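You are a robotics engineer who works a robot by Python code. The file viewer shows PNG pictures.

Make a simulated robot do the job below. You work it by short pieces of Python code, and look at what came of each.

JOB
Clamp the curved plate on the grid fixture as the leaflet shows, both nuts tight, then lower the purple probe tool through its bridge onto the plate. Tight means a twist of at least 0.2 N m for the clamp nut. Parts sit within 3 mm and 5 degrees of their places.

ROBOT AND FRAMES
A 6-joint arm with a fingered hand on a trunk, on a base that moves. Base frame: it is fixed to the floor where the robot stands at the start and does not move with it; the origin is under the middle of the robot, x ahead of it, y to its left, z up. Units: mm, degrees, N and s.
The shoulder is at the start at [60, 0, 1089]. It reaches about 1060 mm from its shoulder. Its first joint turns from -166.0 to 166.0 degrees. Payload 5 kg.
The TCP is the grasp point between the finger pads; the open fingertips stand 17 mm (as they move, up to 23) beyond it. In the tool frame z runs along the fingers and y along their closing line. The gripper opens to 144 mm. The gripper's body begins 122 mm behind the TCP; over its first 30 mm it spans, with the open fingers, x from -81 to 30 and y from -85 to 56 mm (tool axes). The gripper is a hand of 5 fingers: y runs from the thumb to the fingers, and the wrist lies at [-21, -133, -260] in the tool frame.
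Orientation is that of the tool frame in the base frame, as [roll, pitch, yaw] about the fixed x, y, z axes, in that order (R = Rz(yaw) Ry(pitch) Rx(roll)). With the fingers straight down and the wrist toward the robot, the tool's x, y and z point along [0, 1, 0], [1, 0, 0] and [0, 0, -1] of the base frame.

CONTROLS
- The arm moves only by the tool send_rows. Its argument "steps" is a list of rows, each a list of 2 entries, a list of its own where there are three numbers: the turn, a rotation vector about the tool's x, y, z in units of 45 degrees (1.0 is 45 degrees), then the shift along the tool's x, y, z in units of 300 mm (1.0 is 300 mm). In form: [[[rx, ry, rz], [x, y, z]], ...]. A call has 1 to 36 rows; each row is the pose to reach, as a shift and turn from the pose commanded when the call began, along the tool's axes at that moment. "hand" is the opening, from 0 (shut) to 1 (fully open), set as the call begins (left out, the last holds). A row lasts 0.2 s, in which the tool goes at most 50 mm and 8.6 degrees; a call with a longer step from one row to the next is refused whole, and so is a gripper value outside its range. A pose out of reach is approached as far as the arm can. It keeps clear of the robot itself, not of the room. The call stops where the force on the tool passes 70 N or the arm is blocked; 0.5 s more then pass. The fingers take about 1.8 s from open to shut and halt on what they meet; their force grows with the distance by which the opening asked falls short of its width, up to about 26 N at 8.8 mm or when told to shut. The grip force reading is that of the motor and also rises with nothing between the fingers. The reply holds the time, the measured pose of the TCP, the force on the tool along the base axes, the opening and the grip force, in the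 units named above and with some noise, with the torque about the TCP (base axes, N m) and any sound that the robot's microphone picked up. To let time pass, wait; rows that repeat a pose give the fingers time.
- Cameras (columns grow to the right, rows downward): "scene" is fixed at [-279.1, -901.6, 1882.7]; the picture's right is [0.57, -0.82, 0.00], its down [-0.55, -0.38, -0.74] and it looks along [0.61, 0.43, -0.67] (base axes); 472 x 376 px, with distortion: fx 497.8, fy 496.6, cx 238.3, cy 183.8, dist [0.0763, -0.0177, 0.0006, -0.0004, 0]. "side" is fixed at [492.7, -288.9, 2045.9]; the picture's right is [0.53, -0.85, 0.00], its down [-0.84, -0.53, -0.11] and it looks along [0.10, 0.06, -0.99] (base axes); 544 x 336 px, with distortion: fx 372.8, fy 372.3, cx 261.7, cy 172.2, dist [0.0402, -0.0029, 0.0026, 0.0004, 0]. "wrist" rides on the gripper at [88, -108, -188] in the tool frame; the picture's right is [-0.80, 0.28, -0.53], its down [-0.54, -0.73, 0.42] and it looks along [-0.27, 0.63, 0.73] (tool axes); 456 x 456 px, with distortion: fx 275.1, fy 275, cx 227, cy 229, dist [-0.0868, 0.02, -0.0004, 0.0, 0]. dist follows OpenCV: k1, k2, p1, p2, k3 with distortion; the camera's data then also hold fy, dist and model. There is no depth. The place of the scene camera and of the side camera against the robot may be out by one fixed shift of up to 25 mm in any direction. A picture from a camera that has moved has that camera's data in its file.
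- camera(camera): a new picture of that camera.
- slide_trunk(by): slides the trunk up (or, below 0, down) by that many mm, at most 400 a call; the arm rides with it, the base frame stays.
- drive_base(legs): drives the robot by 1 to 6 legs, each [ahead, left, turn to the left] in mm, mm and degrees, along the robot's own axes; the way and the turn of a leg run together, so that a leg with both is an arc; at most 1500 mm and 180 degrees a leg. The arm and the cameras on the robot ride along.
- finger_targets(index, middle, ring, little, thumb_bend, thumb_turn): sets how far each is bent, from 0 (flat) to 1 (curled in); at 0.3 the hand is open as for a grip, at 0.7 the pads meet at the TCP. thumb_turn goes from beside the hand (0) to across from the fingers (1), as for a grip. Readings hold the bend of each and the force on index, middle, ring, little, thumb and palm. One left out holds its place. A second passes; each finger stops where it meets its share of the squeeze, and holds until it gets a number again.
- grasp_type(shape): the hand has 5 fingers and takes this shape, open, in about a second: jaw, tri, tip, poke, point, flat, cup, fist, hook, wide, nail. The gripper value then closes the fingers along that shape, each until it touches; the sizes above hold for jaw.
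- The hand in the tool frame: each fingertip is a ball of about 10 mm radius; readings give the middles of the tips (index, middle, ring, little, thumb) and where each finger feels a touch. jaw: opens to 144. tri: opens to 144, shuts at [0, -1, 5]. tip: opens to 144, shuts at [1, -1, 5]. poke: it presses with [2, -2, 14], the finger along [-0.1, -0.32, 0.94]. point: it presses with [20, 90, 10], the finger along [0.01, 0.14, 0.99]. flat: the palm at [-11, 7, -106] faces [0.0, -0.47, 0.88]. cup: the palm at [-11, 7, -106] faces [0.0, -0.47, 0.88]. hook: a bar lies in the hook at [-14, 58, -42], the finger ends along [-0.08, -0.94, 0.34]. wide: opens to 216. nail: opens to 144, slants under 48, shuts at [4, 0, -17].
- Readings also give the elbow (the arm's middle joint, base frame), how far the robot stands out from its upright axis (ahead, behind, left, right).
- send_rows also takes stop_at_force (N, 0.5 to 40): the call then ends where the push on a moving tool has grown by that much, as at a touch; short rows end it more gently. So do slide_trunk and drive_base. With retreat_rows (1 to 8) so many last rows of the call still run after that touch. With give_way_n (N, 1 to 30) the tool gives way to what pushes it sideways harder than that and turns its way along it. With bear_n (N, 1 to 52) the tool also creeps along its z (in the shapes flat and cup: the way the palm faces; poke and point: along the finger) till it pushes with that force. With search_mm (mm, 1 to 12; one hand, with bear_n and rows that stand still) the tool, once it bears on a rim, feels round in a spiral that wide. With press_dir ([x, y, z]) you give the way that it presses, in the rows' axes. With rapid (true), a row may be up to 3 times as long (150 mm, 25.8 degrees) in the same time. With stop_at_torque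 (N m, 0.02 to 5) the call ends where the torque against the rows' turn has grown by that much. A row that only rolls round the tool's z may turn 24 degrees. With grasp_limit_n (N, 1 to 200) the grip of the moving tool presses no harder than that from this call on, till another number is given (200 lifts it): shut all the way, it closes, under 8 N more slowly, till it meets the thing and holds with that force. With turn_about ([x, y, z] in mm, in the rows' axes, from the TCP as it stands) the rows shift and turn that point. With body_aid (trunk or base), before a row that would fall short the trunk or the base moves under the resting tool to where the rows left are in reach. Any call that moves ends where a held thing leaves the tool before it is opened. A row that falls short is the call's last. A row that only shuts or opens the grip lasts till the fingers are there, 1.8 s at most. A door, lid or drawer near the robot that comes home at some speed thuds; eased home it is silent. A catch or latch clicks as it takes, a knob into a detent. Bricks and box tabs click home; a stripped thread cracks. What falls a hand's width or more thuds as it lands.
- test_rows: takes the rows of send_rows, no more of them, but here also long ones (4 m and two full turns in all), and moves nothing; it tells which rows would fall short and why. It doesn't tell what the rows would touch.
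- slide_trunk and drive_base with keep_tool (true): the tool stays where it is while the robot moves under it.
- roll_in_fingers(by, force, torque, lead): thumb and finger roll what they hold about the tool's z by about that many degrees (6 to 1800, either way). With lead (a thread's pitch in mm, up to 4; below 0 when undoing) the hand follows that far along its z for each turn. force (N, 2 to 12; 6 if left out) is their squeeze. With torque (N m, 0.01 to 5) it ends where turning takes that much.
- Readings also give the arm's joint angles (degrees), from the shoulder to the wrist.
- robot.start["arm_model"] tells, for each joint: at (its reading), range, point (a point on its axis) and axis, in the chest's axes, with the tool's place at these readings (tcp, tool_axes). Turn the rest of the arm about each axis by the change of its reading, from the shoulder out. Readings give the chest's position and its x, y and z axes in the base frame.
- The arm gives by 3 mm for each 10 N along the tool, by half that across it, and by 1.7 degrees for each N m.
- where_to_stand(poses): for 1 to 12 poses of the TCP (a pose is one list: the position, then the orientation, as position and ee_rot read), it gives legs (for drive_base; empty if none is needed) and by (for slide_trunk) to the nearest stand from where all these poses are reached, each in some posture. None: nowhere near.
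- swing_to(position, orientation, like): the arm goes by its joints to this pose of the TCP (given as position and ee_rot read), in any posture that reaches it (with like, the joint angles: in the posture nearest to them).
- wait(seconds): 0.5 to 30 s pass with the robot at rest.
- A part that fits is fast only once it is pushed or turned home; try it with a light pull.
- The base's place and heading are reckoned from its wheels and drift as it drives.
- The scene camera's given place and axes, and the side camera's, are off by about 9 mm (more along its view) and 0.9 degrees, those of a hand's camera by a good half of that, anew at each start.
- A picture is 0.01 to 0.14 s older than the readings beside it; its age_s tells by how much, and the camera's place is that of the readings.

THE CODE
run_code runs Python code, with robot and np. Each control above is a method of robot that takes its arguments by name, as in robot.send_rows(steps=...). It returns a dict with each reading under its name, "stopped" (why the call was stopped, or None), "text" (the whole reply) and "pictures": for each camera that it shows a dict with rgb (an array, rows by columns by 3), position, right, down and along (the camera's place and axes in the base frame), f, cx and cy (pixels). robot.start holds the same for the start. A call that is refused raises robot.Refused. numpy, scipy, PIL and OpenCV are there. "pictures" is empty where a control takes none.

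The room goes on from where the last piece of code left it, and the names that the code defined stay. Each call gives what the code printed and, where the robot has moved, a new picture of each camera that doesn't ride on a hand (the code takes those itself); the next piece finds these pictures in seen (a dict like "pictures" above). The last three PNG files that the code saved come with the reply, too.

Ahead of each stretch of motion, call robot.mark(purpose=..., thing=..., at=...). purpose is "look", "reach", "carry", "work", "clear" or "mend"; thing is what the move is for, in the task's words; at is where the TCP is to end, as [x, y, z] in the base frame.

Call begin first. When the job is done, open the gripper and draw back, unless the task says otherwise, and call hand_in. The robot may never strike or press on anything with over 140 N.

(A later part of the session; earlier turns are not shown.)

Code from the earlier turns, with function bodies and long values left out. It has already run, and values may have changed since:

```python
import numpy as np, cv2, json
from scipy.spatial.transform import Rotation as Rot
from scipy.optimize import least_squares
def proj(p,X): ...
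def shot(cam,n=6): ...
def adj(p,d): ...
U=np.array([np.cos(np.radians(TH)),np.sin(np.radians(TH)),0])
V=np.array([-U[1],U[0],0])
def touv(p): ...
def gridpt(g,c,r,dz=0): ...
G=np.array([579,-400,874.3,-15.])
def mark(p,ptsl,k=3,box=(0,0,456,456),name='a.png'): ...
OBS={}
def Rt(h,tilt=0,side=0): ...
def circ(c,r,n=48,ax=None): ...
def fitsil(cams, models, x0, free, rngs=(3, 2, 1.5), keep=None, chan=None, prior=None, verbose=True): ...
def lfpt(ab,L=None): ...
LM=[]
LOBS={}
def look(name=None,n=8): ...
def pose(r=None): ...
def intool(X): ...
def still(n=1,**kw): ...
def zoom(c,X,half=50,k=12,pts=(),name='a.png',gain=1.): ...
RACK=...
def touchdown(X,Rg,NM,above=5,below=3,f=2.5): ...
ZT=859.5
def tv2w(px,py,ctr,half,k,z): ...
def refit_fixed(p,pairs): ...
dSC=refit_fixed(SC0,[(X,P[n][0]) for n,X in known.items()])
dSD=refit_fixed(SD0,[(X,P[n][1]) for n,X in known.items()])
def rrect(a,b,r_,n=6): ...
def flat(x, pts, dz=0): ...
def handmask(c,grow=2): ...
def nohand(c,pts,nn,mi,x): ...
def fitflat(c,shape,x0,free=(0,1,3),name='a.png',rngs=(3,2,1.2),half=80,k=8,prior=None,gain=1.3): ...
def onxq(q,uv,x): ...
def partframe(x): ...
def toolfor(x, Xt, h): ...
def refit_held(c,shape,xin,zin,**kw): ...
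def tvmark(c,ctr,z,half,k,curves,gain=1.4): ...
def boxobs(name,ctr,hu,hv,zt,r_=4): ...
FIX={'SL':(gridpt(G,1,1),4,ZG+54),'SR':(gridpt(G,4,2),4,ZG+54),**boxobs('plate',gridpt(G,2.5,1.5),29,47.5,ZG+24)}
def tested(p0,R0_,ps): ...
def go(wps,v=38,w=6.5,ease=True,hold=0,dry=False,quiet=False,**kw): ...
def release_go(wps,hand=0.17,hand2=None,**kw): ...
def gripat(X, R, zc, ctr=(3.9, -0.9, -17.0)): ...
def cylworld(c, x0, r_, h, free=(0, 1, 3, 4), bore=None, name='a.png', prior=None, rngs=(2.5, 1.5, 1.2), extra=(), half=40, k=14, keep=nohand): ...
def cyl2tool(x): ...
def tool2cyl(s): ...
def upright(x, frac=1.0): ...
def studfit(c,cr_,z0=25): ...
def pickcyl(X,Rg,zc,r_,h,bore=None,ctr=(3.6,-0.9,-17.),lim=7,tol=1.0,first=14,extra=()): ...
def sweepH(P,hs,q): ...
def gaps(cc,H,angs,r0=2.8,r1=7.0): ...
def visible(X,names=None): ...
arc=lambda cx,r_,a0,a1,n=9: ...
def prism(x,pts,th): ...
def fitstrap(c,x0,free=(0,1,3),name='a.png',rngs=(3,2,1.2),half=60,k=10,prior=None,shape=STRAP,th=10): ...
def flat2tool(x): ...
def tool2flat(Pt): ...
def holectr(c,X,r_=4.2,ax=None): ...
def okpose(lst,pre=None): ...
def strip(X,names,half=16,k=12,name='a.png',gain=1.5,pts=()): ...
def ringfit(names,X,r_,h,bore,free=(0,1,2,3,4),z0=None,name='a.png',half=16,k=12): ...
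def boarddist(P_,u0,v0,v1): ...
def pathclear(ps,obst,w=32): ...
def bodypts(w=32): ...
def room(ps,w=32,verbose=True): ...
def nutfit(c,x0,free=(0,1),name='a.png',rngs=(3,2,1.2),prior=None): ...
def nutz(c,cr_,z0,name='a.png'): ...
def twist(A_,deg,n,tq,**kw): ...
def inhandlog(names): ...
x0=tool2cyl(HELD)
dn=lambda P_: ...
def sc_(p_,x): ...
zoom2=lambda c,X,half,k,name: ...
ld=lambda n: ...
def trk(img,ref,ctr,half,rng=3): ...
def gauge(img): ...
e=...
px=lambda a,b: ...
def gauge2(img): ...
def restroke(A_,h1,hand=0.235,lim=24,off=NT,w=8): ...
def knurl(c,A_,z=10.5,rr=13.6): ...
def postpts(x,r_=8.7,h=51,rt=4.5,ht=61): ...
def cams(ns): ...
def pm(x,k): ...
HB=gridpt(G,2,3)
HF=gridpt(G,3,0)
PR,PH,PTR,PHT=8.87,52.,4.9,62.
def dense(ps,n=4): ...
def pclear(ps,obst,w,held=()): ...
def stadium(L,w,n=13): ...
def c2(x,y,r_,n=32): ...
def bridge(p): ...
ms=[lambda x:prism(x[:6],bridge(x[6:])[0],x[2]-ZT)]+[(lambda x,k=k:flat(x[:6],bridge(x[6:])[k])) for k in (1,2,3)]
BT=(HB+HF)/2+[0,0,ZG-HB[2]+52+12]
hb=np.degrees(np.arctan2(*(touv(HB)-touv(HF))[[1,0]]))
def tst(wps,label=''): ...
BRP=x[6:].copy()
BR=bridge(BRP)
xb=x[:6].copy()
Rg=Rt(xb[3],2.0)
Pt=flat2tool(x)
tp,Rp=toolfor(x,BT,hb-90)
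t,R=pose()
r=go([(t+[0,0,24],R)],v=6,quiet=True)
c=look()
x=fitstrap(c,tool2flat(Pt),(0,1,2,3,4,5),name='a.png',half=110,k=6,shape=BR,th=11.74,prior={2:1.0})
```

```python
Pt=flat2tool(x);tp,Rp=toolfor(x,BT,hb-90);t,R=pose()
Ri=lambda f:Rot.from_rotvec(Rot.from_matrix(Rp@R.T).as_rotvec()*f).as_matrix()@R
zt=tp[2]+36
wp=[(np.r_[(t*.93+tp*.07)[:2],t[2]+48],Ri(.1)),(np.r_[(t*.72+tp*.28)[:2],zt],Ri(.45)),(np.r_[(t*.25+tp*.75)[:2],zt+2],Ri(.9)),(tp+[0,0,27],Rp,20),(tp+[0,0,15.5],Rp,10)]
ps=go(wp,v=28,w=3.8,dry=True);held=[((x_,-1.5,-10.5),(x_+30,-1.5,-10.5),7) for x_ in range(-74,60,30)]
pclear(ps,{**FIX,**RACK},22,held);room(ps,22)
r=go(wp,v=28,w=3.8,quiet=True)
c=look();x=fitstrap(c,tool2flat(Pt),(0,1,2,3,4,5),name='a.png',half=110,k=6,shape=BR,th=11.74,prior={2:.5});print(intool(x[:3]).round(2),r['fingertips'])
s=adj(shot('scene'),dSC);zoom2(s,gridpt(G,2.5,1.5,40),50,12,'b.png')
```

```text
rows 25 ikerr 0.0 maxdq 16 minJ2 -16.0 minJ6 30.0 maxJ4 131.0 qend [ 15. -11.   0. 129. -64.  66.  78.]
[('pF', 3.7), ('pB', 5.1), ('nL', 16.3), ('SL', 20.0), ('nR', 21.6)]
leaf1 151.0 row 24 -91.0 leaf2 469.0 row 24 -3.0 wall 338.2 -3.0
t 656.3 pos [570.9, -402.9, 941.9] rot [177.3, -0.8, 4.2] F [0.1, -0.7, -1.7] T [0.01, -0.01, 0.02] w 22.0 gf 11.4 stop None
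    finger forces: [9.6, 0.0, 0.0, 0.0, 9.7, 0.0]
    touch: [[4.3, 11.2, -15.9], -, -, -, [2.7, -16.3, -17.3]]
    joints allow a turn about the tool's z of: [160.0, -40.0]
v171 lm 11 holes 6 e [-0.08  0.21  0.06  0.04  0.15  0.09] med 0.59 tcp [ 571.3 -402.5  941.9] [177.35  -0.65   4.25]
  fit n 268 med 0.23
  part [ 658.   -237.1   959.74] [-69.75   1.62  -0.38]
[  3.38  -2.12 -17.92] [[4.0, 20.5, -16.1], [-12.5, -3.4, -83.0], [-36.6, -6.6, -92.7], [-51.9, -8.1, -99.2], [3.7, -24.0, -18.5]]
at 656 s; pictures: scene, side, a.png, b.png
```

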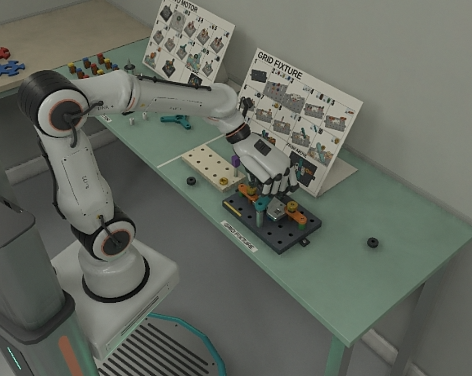

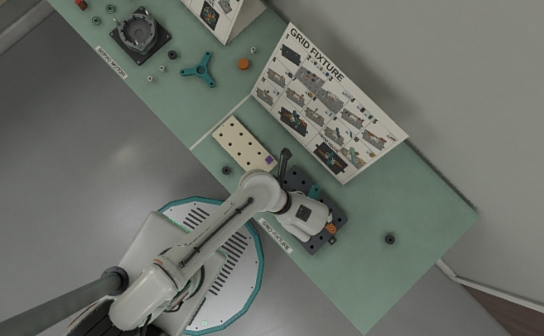

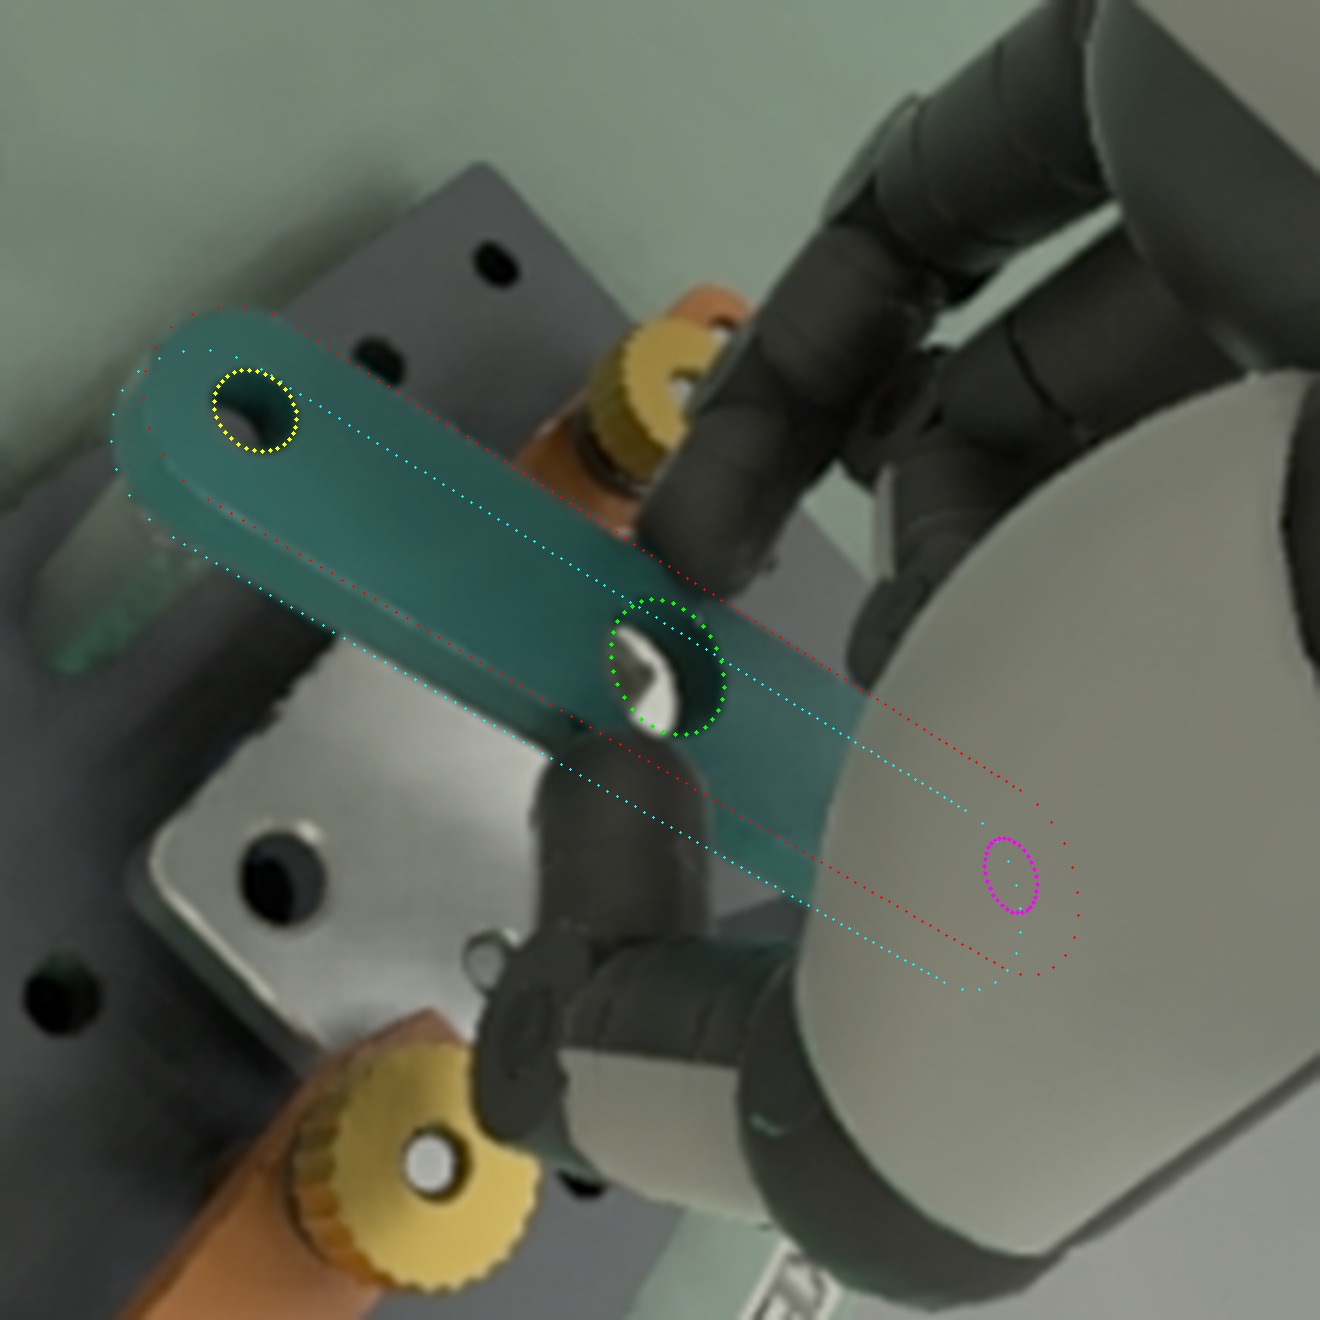

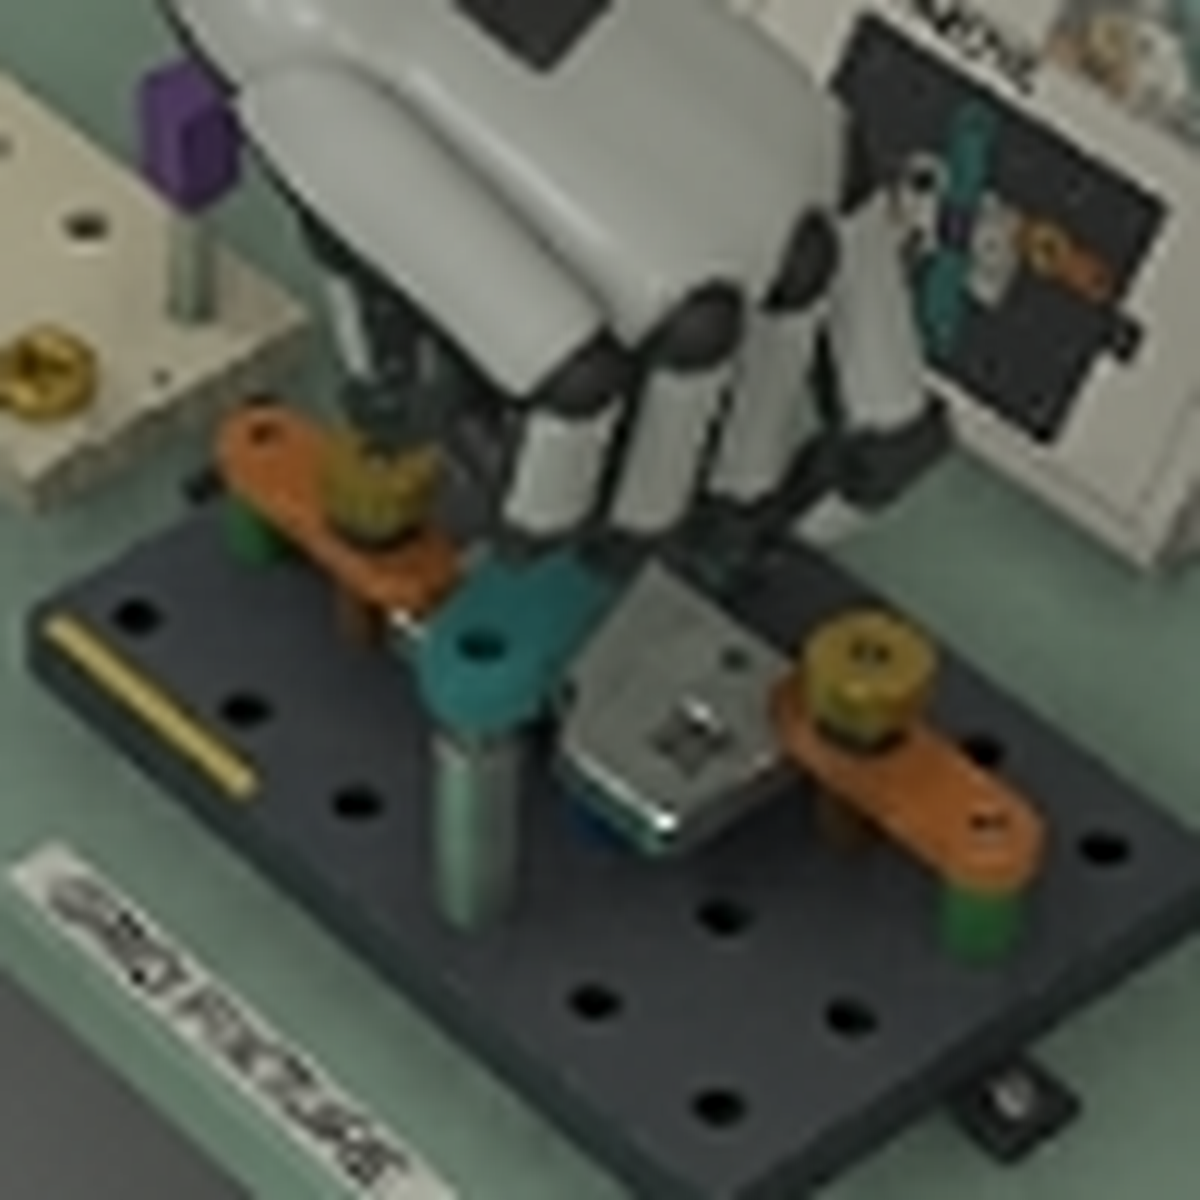

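```python
n='v171'
print({k:(np.array(v)-proj(c,gridpt(G,*k))[0]).round(2) for k,v in OBS[n].items()})
print([(np.array(v)-proj(c,lfpt(LM[i]['ab']))[0]).round(1).tolist() for i,v in LOBS[n].items()])
mark(c,[proj(c,np.concatenate([circ(gridpt(G,i,j),5.4,16) for i in range(6) for j in range(4)])),proj(c,np.concatenate(postpts(HB+[0,0,.44],PR,PH,PTR,PHT))),proj(c,np.r_[circ(gridpt(G,1,1,56.3),13.75),circ(gridpt(G,4,2,56.1),13.75)])],4,(0,0,456,456),'a.png')
```

```text
{(0, 2): array([-0.11,  0.09]), (0, 3): array([-0.03,  0.12]), (1, 0): array([-0.04, -0.14]), (1, 3): array([-0.23,  0.08]), (4, 3): array([ 0.09, -0.69]), (5, 3): array([-0.33, -0.26])}
[[0.3, 0.2], [0.0, 0.1], [0.0, 0.3], [0.3, 0.0], [-0.3, -0.1], [0.8, -0.4], [0.3, -0.1], [0.7, -0.1], [0.1, 0.1], [-0.0, -0.1], [0.0, 0.0]]
at 656 s; pictures: a.png
```

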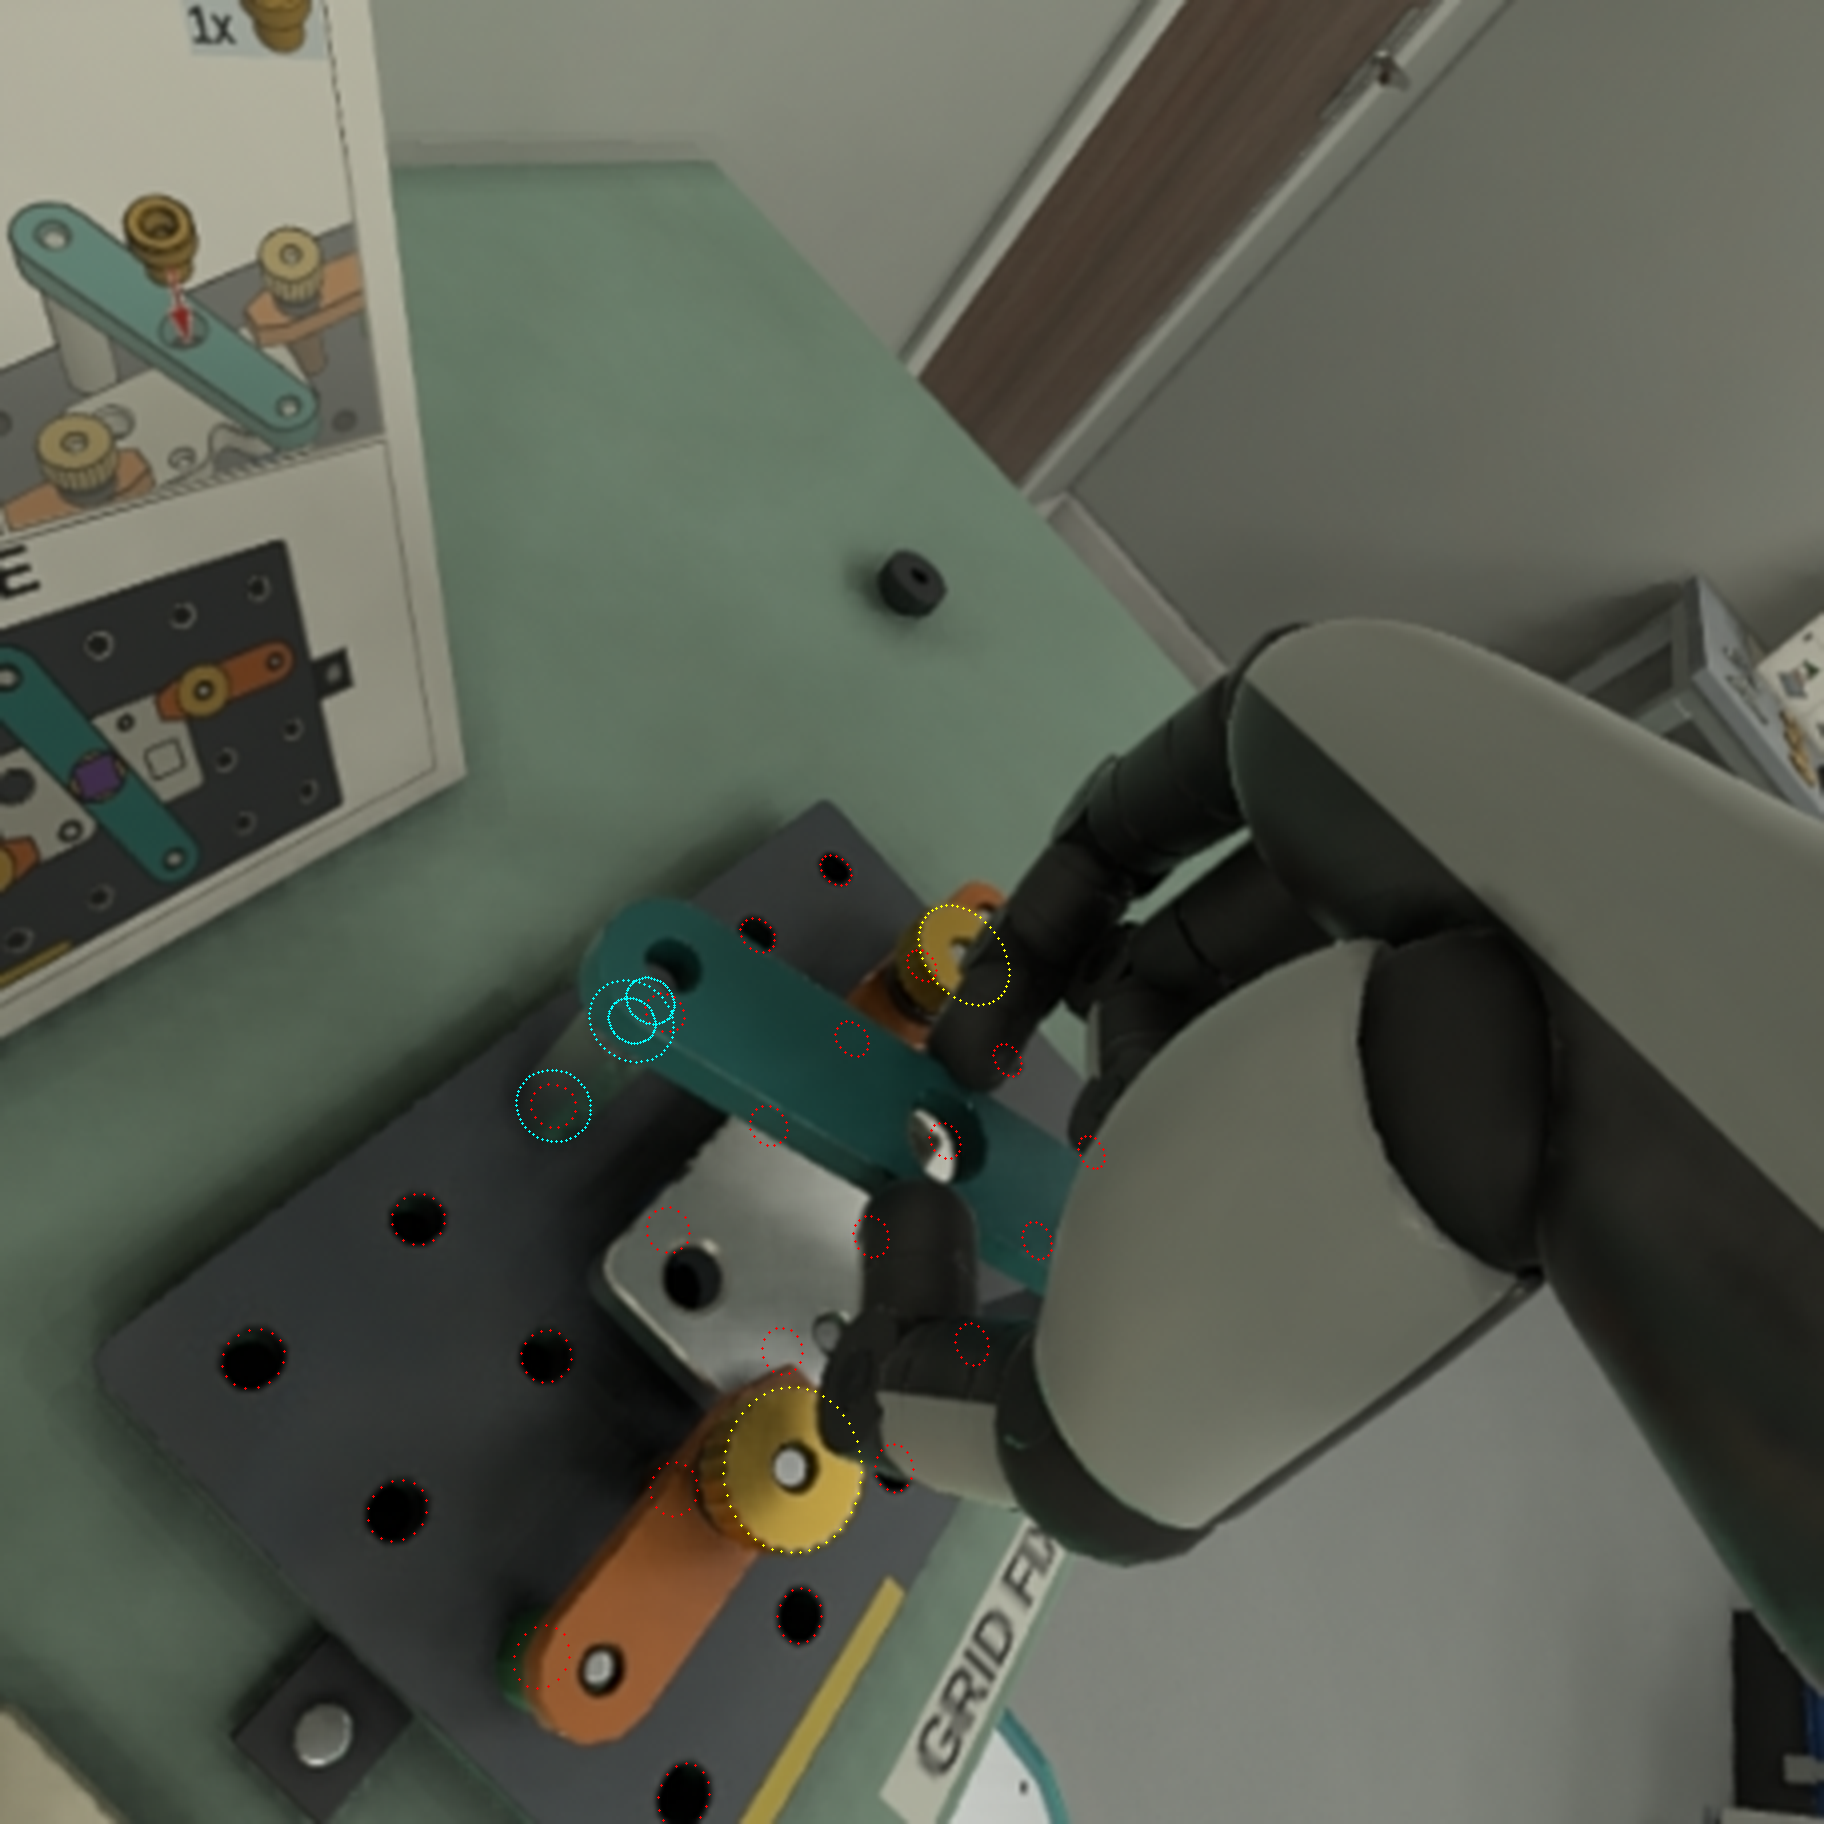

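```python
s=adj(shot('scene',16),dSC);sd=adj(shot('side',16),dSD)
def dblob(cam,X,r_=5.3,ch=None):
    # centre of a dark hole: fit a blurred ellipse of known shape
    g=cam['rgb'].astype(float)[...,1];u=proj(cam,X)[0];A=np.c_[proj(cam,X+[1,0,0])[0]-u,proj(cam,X+[0,1,0])[0]-u];Ai=np.linalg.inv(A)
    yy,xx=np.mgrid[int(u[1])-6:int(u[1])+8,int(u[0])-6:int(u[0])+8];m=np.linalg.norm(np.stack([xx-u[0],yy-u[1]],-1)@Ai.T,axis=-1)<r_+6.5
    pts=c2(0,0,1,12);pts=np.concatenate([pts*k for k in (.29,.5,.645,.764,.866,.957)])*r_@A.T
    def f(p):
        d=(xx[m][:,None]-p[0]-pts[:,0])**2+(yy[m][:,None]-p[1]-pts[:,1])**2;b=np.exp(-d/(2*p[2]**2)).mean(1)
        M=np.c_[np.ones(m.sum()),b];co=np.linalg.lstsq(M,g[m],rcond=None)[0];return M@co-g[m]
    s_=least_squares(f,[*u,.7]);return s_.x[:2],np.sqrt(np.mean(s_.fun**2))
def localcal(cam,ks):
    d=[]
    for k in ks:
        X=gridpt(G,*k);b,e=dblob(cam,X);d.append(b-proj(cam,X)[0])
    d=np.array(d);print(d.round(2).tolist());q=dict(cam);m=np.median(d,0);q['cx']=cam['cx']+m[0];q['cy']=cam['cy']+m[1];return q
s2=localcal(s,[(0,0),(1,0),(2,0),(4,0),(5,0),(4,1),(5,1),(5,3)])
x0=tool2flat(Pt);print(touv(x0[:3]).round(2),x0[3:].round(2))
Hf=flat(x0,np.array([[-63.25,0.]]))[0];bF,e=dblob(s2,Hf);print(bF-proj(s2,Hf)[0],e)
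for dx in (np.r_[U],np.r_[V],np.array([0,0,1.])): print((proj(s2,Hf+dx)-proj(s2,Hf)).round(3))
mark(s2,[proj(s2,np.concatenate([flat(x0,p_) for p_ in BR])),proj(s2,np.concatenate(postpts(HF+[0,0,.44],PR,PH,PTR,PHT)))],30,(int(bF[0])-18,int(bF[1])-14,int(bF[0])+18,int(bF[1])+30),'a.png')
u_=proj(sd,flat(x0,np.array([[63.25,0.]])))[0].astype(int)
mark(sd,[proj(sd,np.concatenate([flat(x0,p_) for p_ in BR]))],24,(u_[0]-25,u_[1]-20,u_[0]+25,u_[1]+30),'b.png')
```

```text
Traceback (most recent call last):
  File "code212", line 16, in <module>
    s2=localcal(s,[(0,0),(1,0),(2,0),(4,0),(5,0),(4,1),(5,1),(5,3)])
  File "code212", line 14, in localcal
    X=gridpt(G,*k);b,e=dblob(cam,X);d.append(b-proj(cam,X)[0])
                       ~~~~~^^^^^^^
  File "code212", line 10, in dblob
    s_=least_squares(f,[*u,.7]);return s_.x[:2],np.sqrt(np.mean(s_.fun**2))
  File "code212", line 9, in f
    M=np.c_[np.ones(m.sum()),b];co=np.linalg.lstsq(M,g[m],rcond=None)[0];return M@co-g[m]
                                                     ~^^^
IndexError: boolean index did not match indexed array along axis 0; size of axis is 376 but size of corresponding boolean axis is 14
at 656 s; pictures: none, as the robot has not moved
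```

```python
def dblob(cam,X,r_=5.3,ext=6.5):
    g=cam['rgb'].astype(float)[...,1];u=proj(cam,X)[0];A=np.c_[proj(cam,X+[1,0,0])[0]-u,proj(cam,X+[0,1,0])[0]-u];Ai=np.linalg.inv(A)
    yy,xx=np.mgrid[int(u[1])-6:int(u[1])+8,int(u[0])-6:int(u[0])+8];m=np.linalg.norm(np.stack([xx-u[0],yy-u[1]],-1)@Ai.T,axis=-1)<r_+ext
    gv=g[yy[m],xx[m]]
    pts=c2(0,0,1,12);pts=np.concatenate([pts*k for k in (.29,.5,.645,.764,.866,.957)])*r_@A.T
    def f(p):
        d=(xx[m][:,None]-p[0]-pts[:,0])**2+(yy[m][:,None]-p[1]-pts[:,1])**2;b=np.exp(-d/(2*p[2]**2)).mean(1)
        M=np.c_[np.ones(m.sum()),b];co=np.linalg.lstsq(M,gv,rcond=None)[0];return M@co-gv
    s_=least_squares(f,[*u,.7]);return s_.x[:2],np.sqrt(np.mean(s_.fun**2))
s2=localcal(s,[(0,0),(1,0),(2,0),(4,0),(5,0),(4,1),(5,1),(5,3)])
x0=tool2flat(Pt);print(touv(x0[:3]).round(2),x0[3:].round(2))
Hf=flat(x0,np.array([[-63.25,0.]]))[0];bF,e=dblob(s2,Hf);print(bF-proj(s2,Hf)[0],e)
for dx in (np.r_[U],np.r_[V],np.array([0,0,1.])): print((proj(s2,Hf+dx)-proj(s2,Hf)).round(3))
mark(s2,[proj(s2,np.concatenate([flat(x0,p_) for p_ in BR])),proj(s2,np.concatenate(postpts(HF+[0,0,.44],PR,PH,PTR,PHT)))],30,(int(bF[0])-18,int(bF[1])-14,int(bF[0])+18,int(bF[1])+30),'a.png')
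u_=proj(sd,flat(x0,np.array([[63.25,0.]])))[0].astype(int)
mark(sd,[proj(sd,np.concatenate([flat(x0,p_) for p_ in BR]))],24,(u_[0]-25,u_[1]-20,u_[0]+25,u_[1]+30),'b.png')
```

```text
[[-0.14, -0.1], [-0.16, 0.07], [-0.16, -0.02], [-0.08, 0.09], [-0.12, 0.1], [-0.31, -0.09], [-0.22, 0.02], [-0.07, 0.06]]
[ 657.76 -237.87  958.38] [-71.26   0.03   0.1 ]
[ 0.06046851 -0.12399417] 5.771911743554262
[[ 0.287 -0.172]]
[[-0.255 -0.205]]
[[ 0.01  -0.274]]
at 656 s; pictures: a.png, b.png
```

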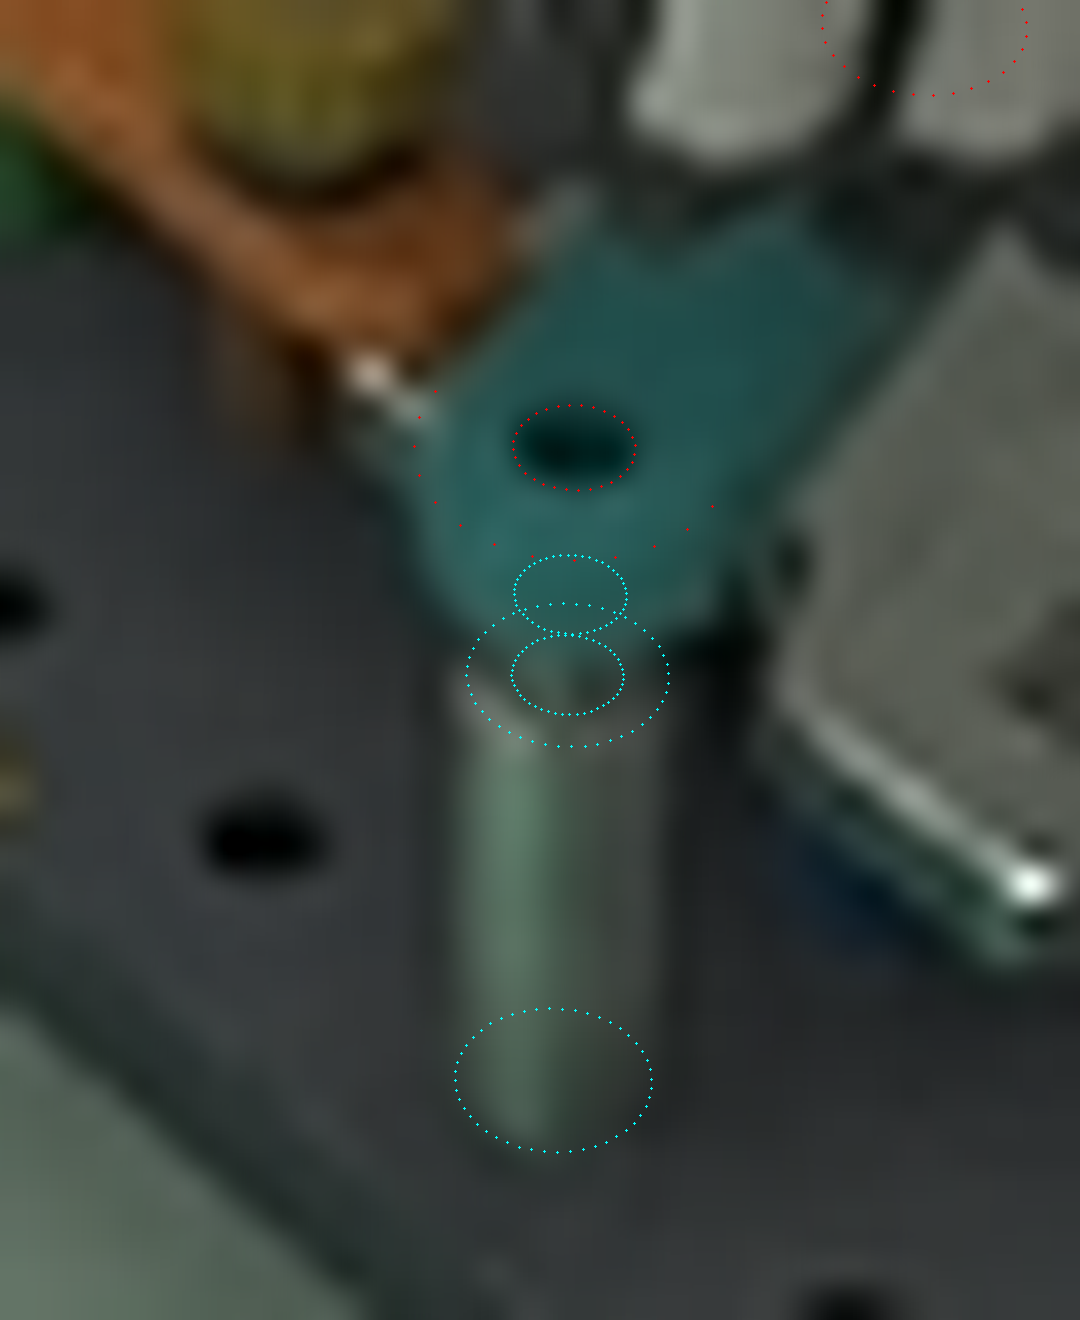

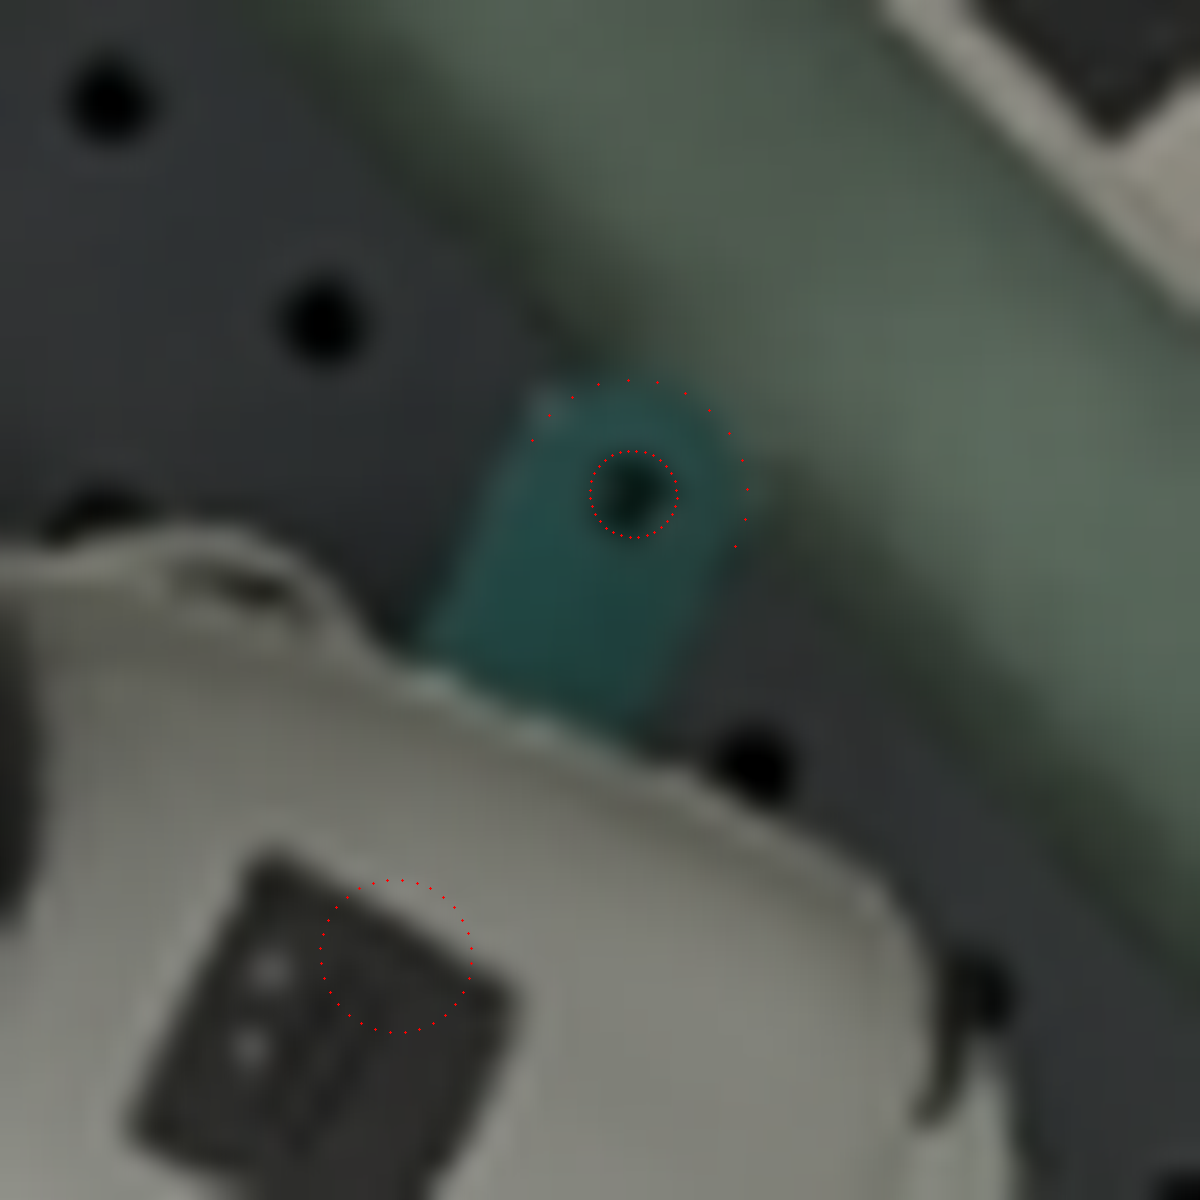

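```python
xs=x0.copy();xs[:3]+=0.1*U+0.1*V
tp,Rp=toolfor(xs,BT,hb-90);Rp=pose()[1];tp=pose()[0]+BT-xs[:3];print((tp-pose()[0]).round(2))
r=go([(tp+[0,0,12.3],Rp,1.5),(tp+[0,0,-1],Rp,2.2)],ease=False,stop_at_force=3,quiet=True)
c=look();x0=tool2flat(Pt);print(touv(x0[:3]).round(2),x0[3:].round(2),'above seat',(x0[2]-BT[2]).round(2),r['fingertips'])
dn_=lambda P_:np.concatenate([np.linspace(a,b,max(2,int(np.linalg.norm(a-b)/1.5))) for a,b in zip(P_,np.roll(P_,-1,0))])
zoom(c,x0[:3],110,6,[dn_(flat(x0,BR[0]))]+[flat(x0,p_) for p_ in BR[1:]]+[circ(HB+[0,0,62.4],4.9)],'a.png',1.3)
s=adj(shot('scene'),dSC);zoom2(s,gridpt(G,2.5,1.5,40),50,12,'b.png')
```

```text
[ -1.38  -1.09 -14.5 ]
t 658.3 pos [569.1, -402.9, 927.0] rot [177.3, -0.8, 4.1] F [-0.2, 1.0, -0.1] T [0.0, -0.02, -0.04] w 21.4 gf 12.1 stop None
    finger forces: [10.2, 0.0, 0.1, 0.1, 10.2, 0.1]
    touch: [[4.0, 11.8, -15.7], -, -, -, [2.8, -16.6, -17.0]]
    joints allow a turn about the tool's z of: [160.0, -40.0]
v172 lm 10 holes 6 e [ 0.71 -0.49 -0.34  0.03  0.03  0.04] med 0.53 tcp [ 569.9 -403.1  926.8] [177.35  -0.75   4.1 ]
[ 656.62 -238.8   943.28] [-71.41   0.12   0.1 ] above seat -0.6 [[4.0, 20.5, -16.1], [-12.1, -3.1, -83.4], [-35.5, -5.4, -92.6], [-51.7, -7.7, -100.6], [3.7, -24.0, -18.5]]
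at 658 s; pictures: scene, side, a.png, b.png
```

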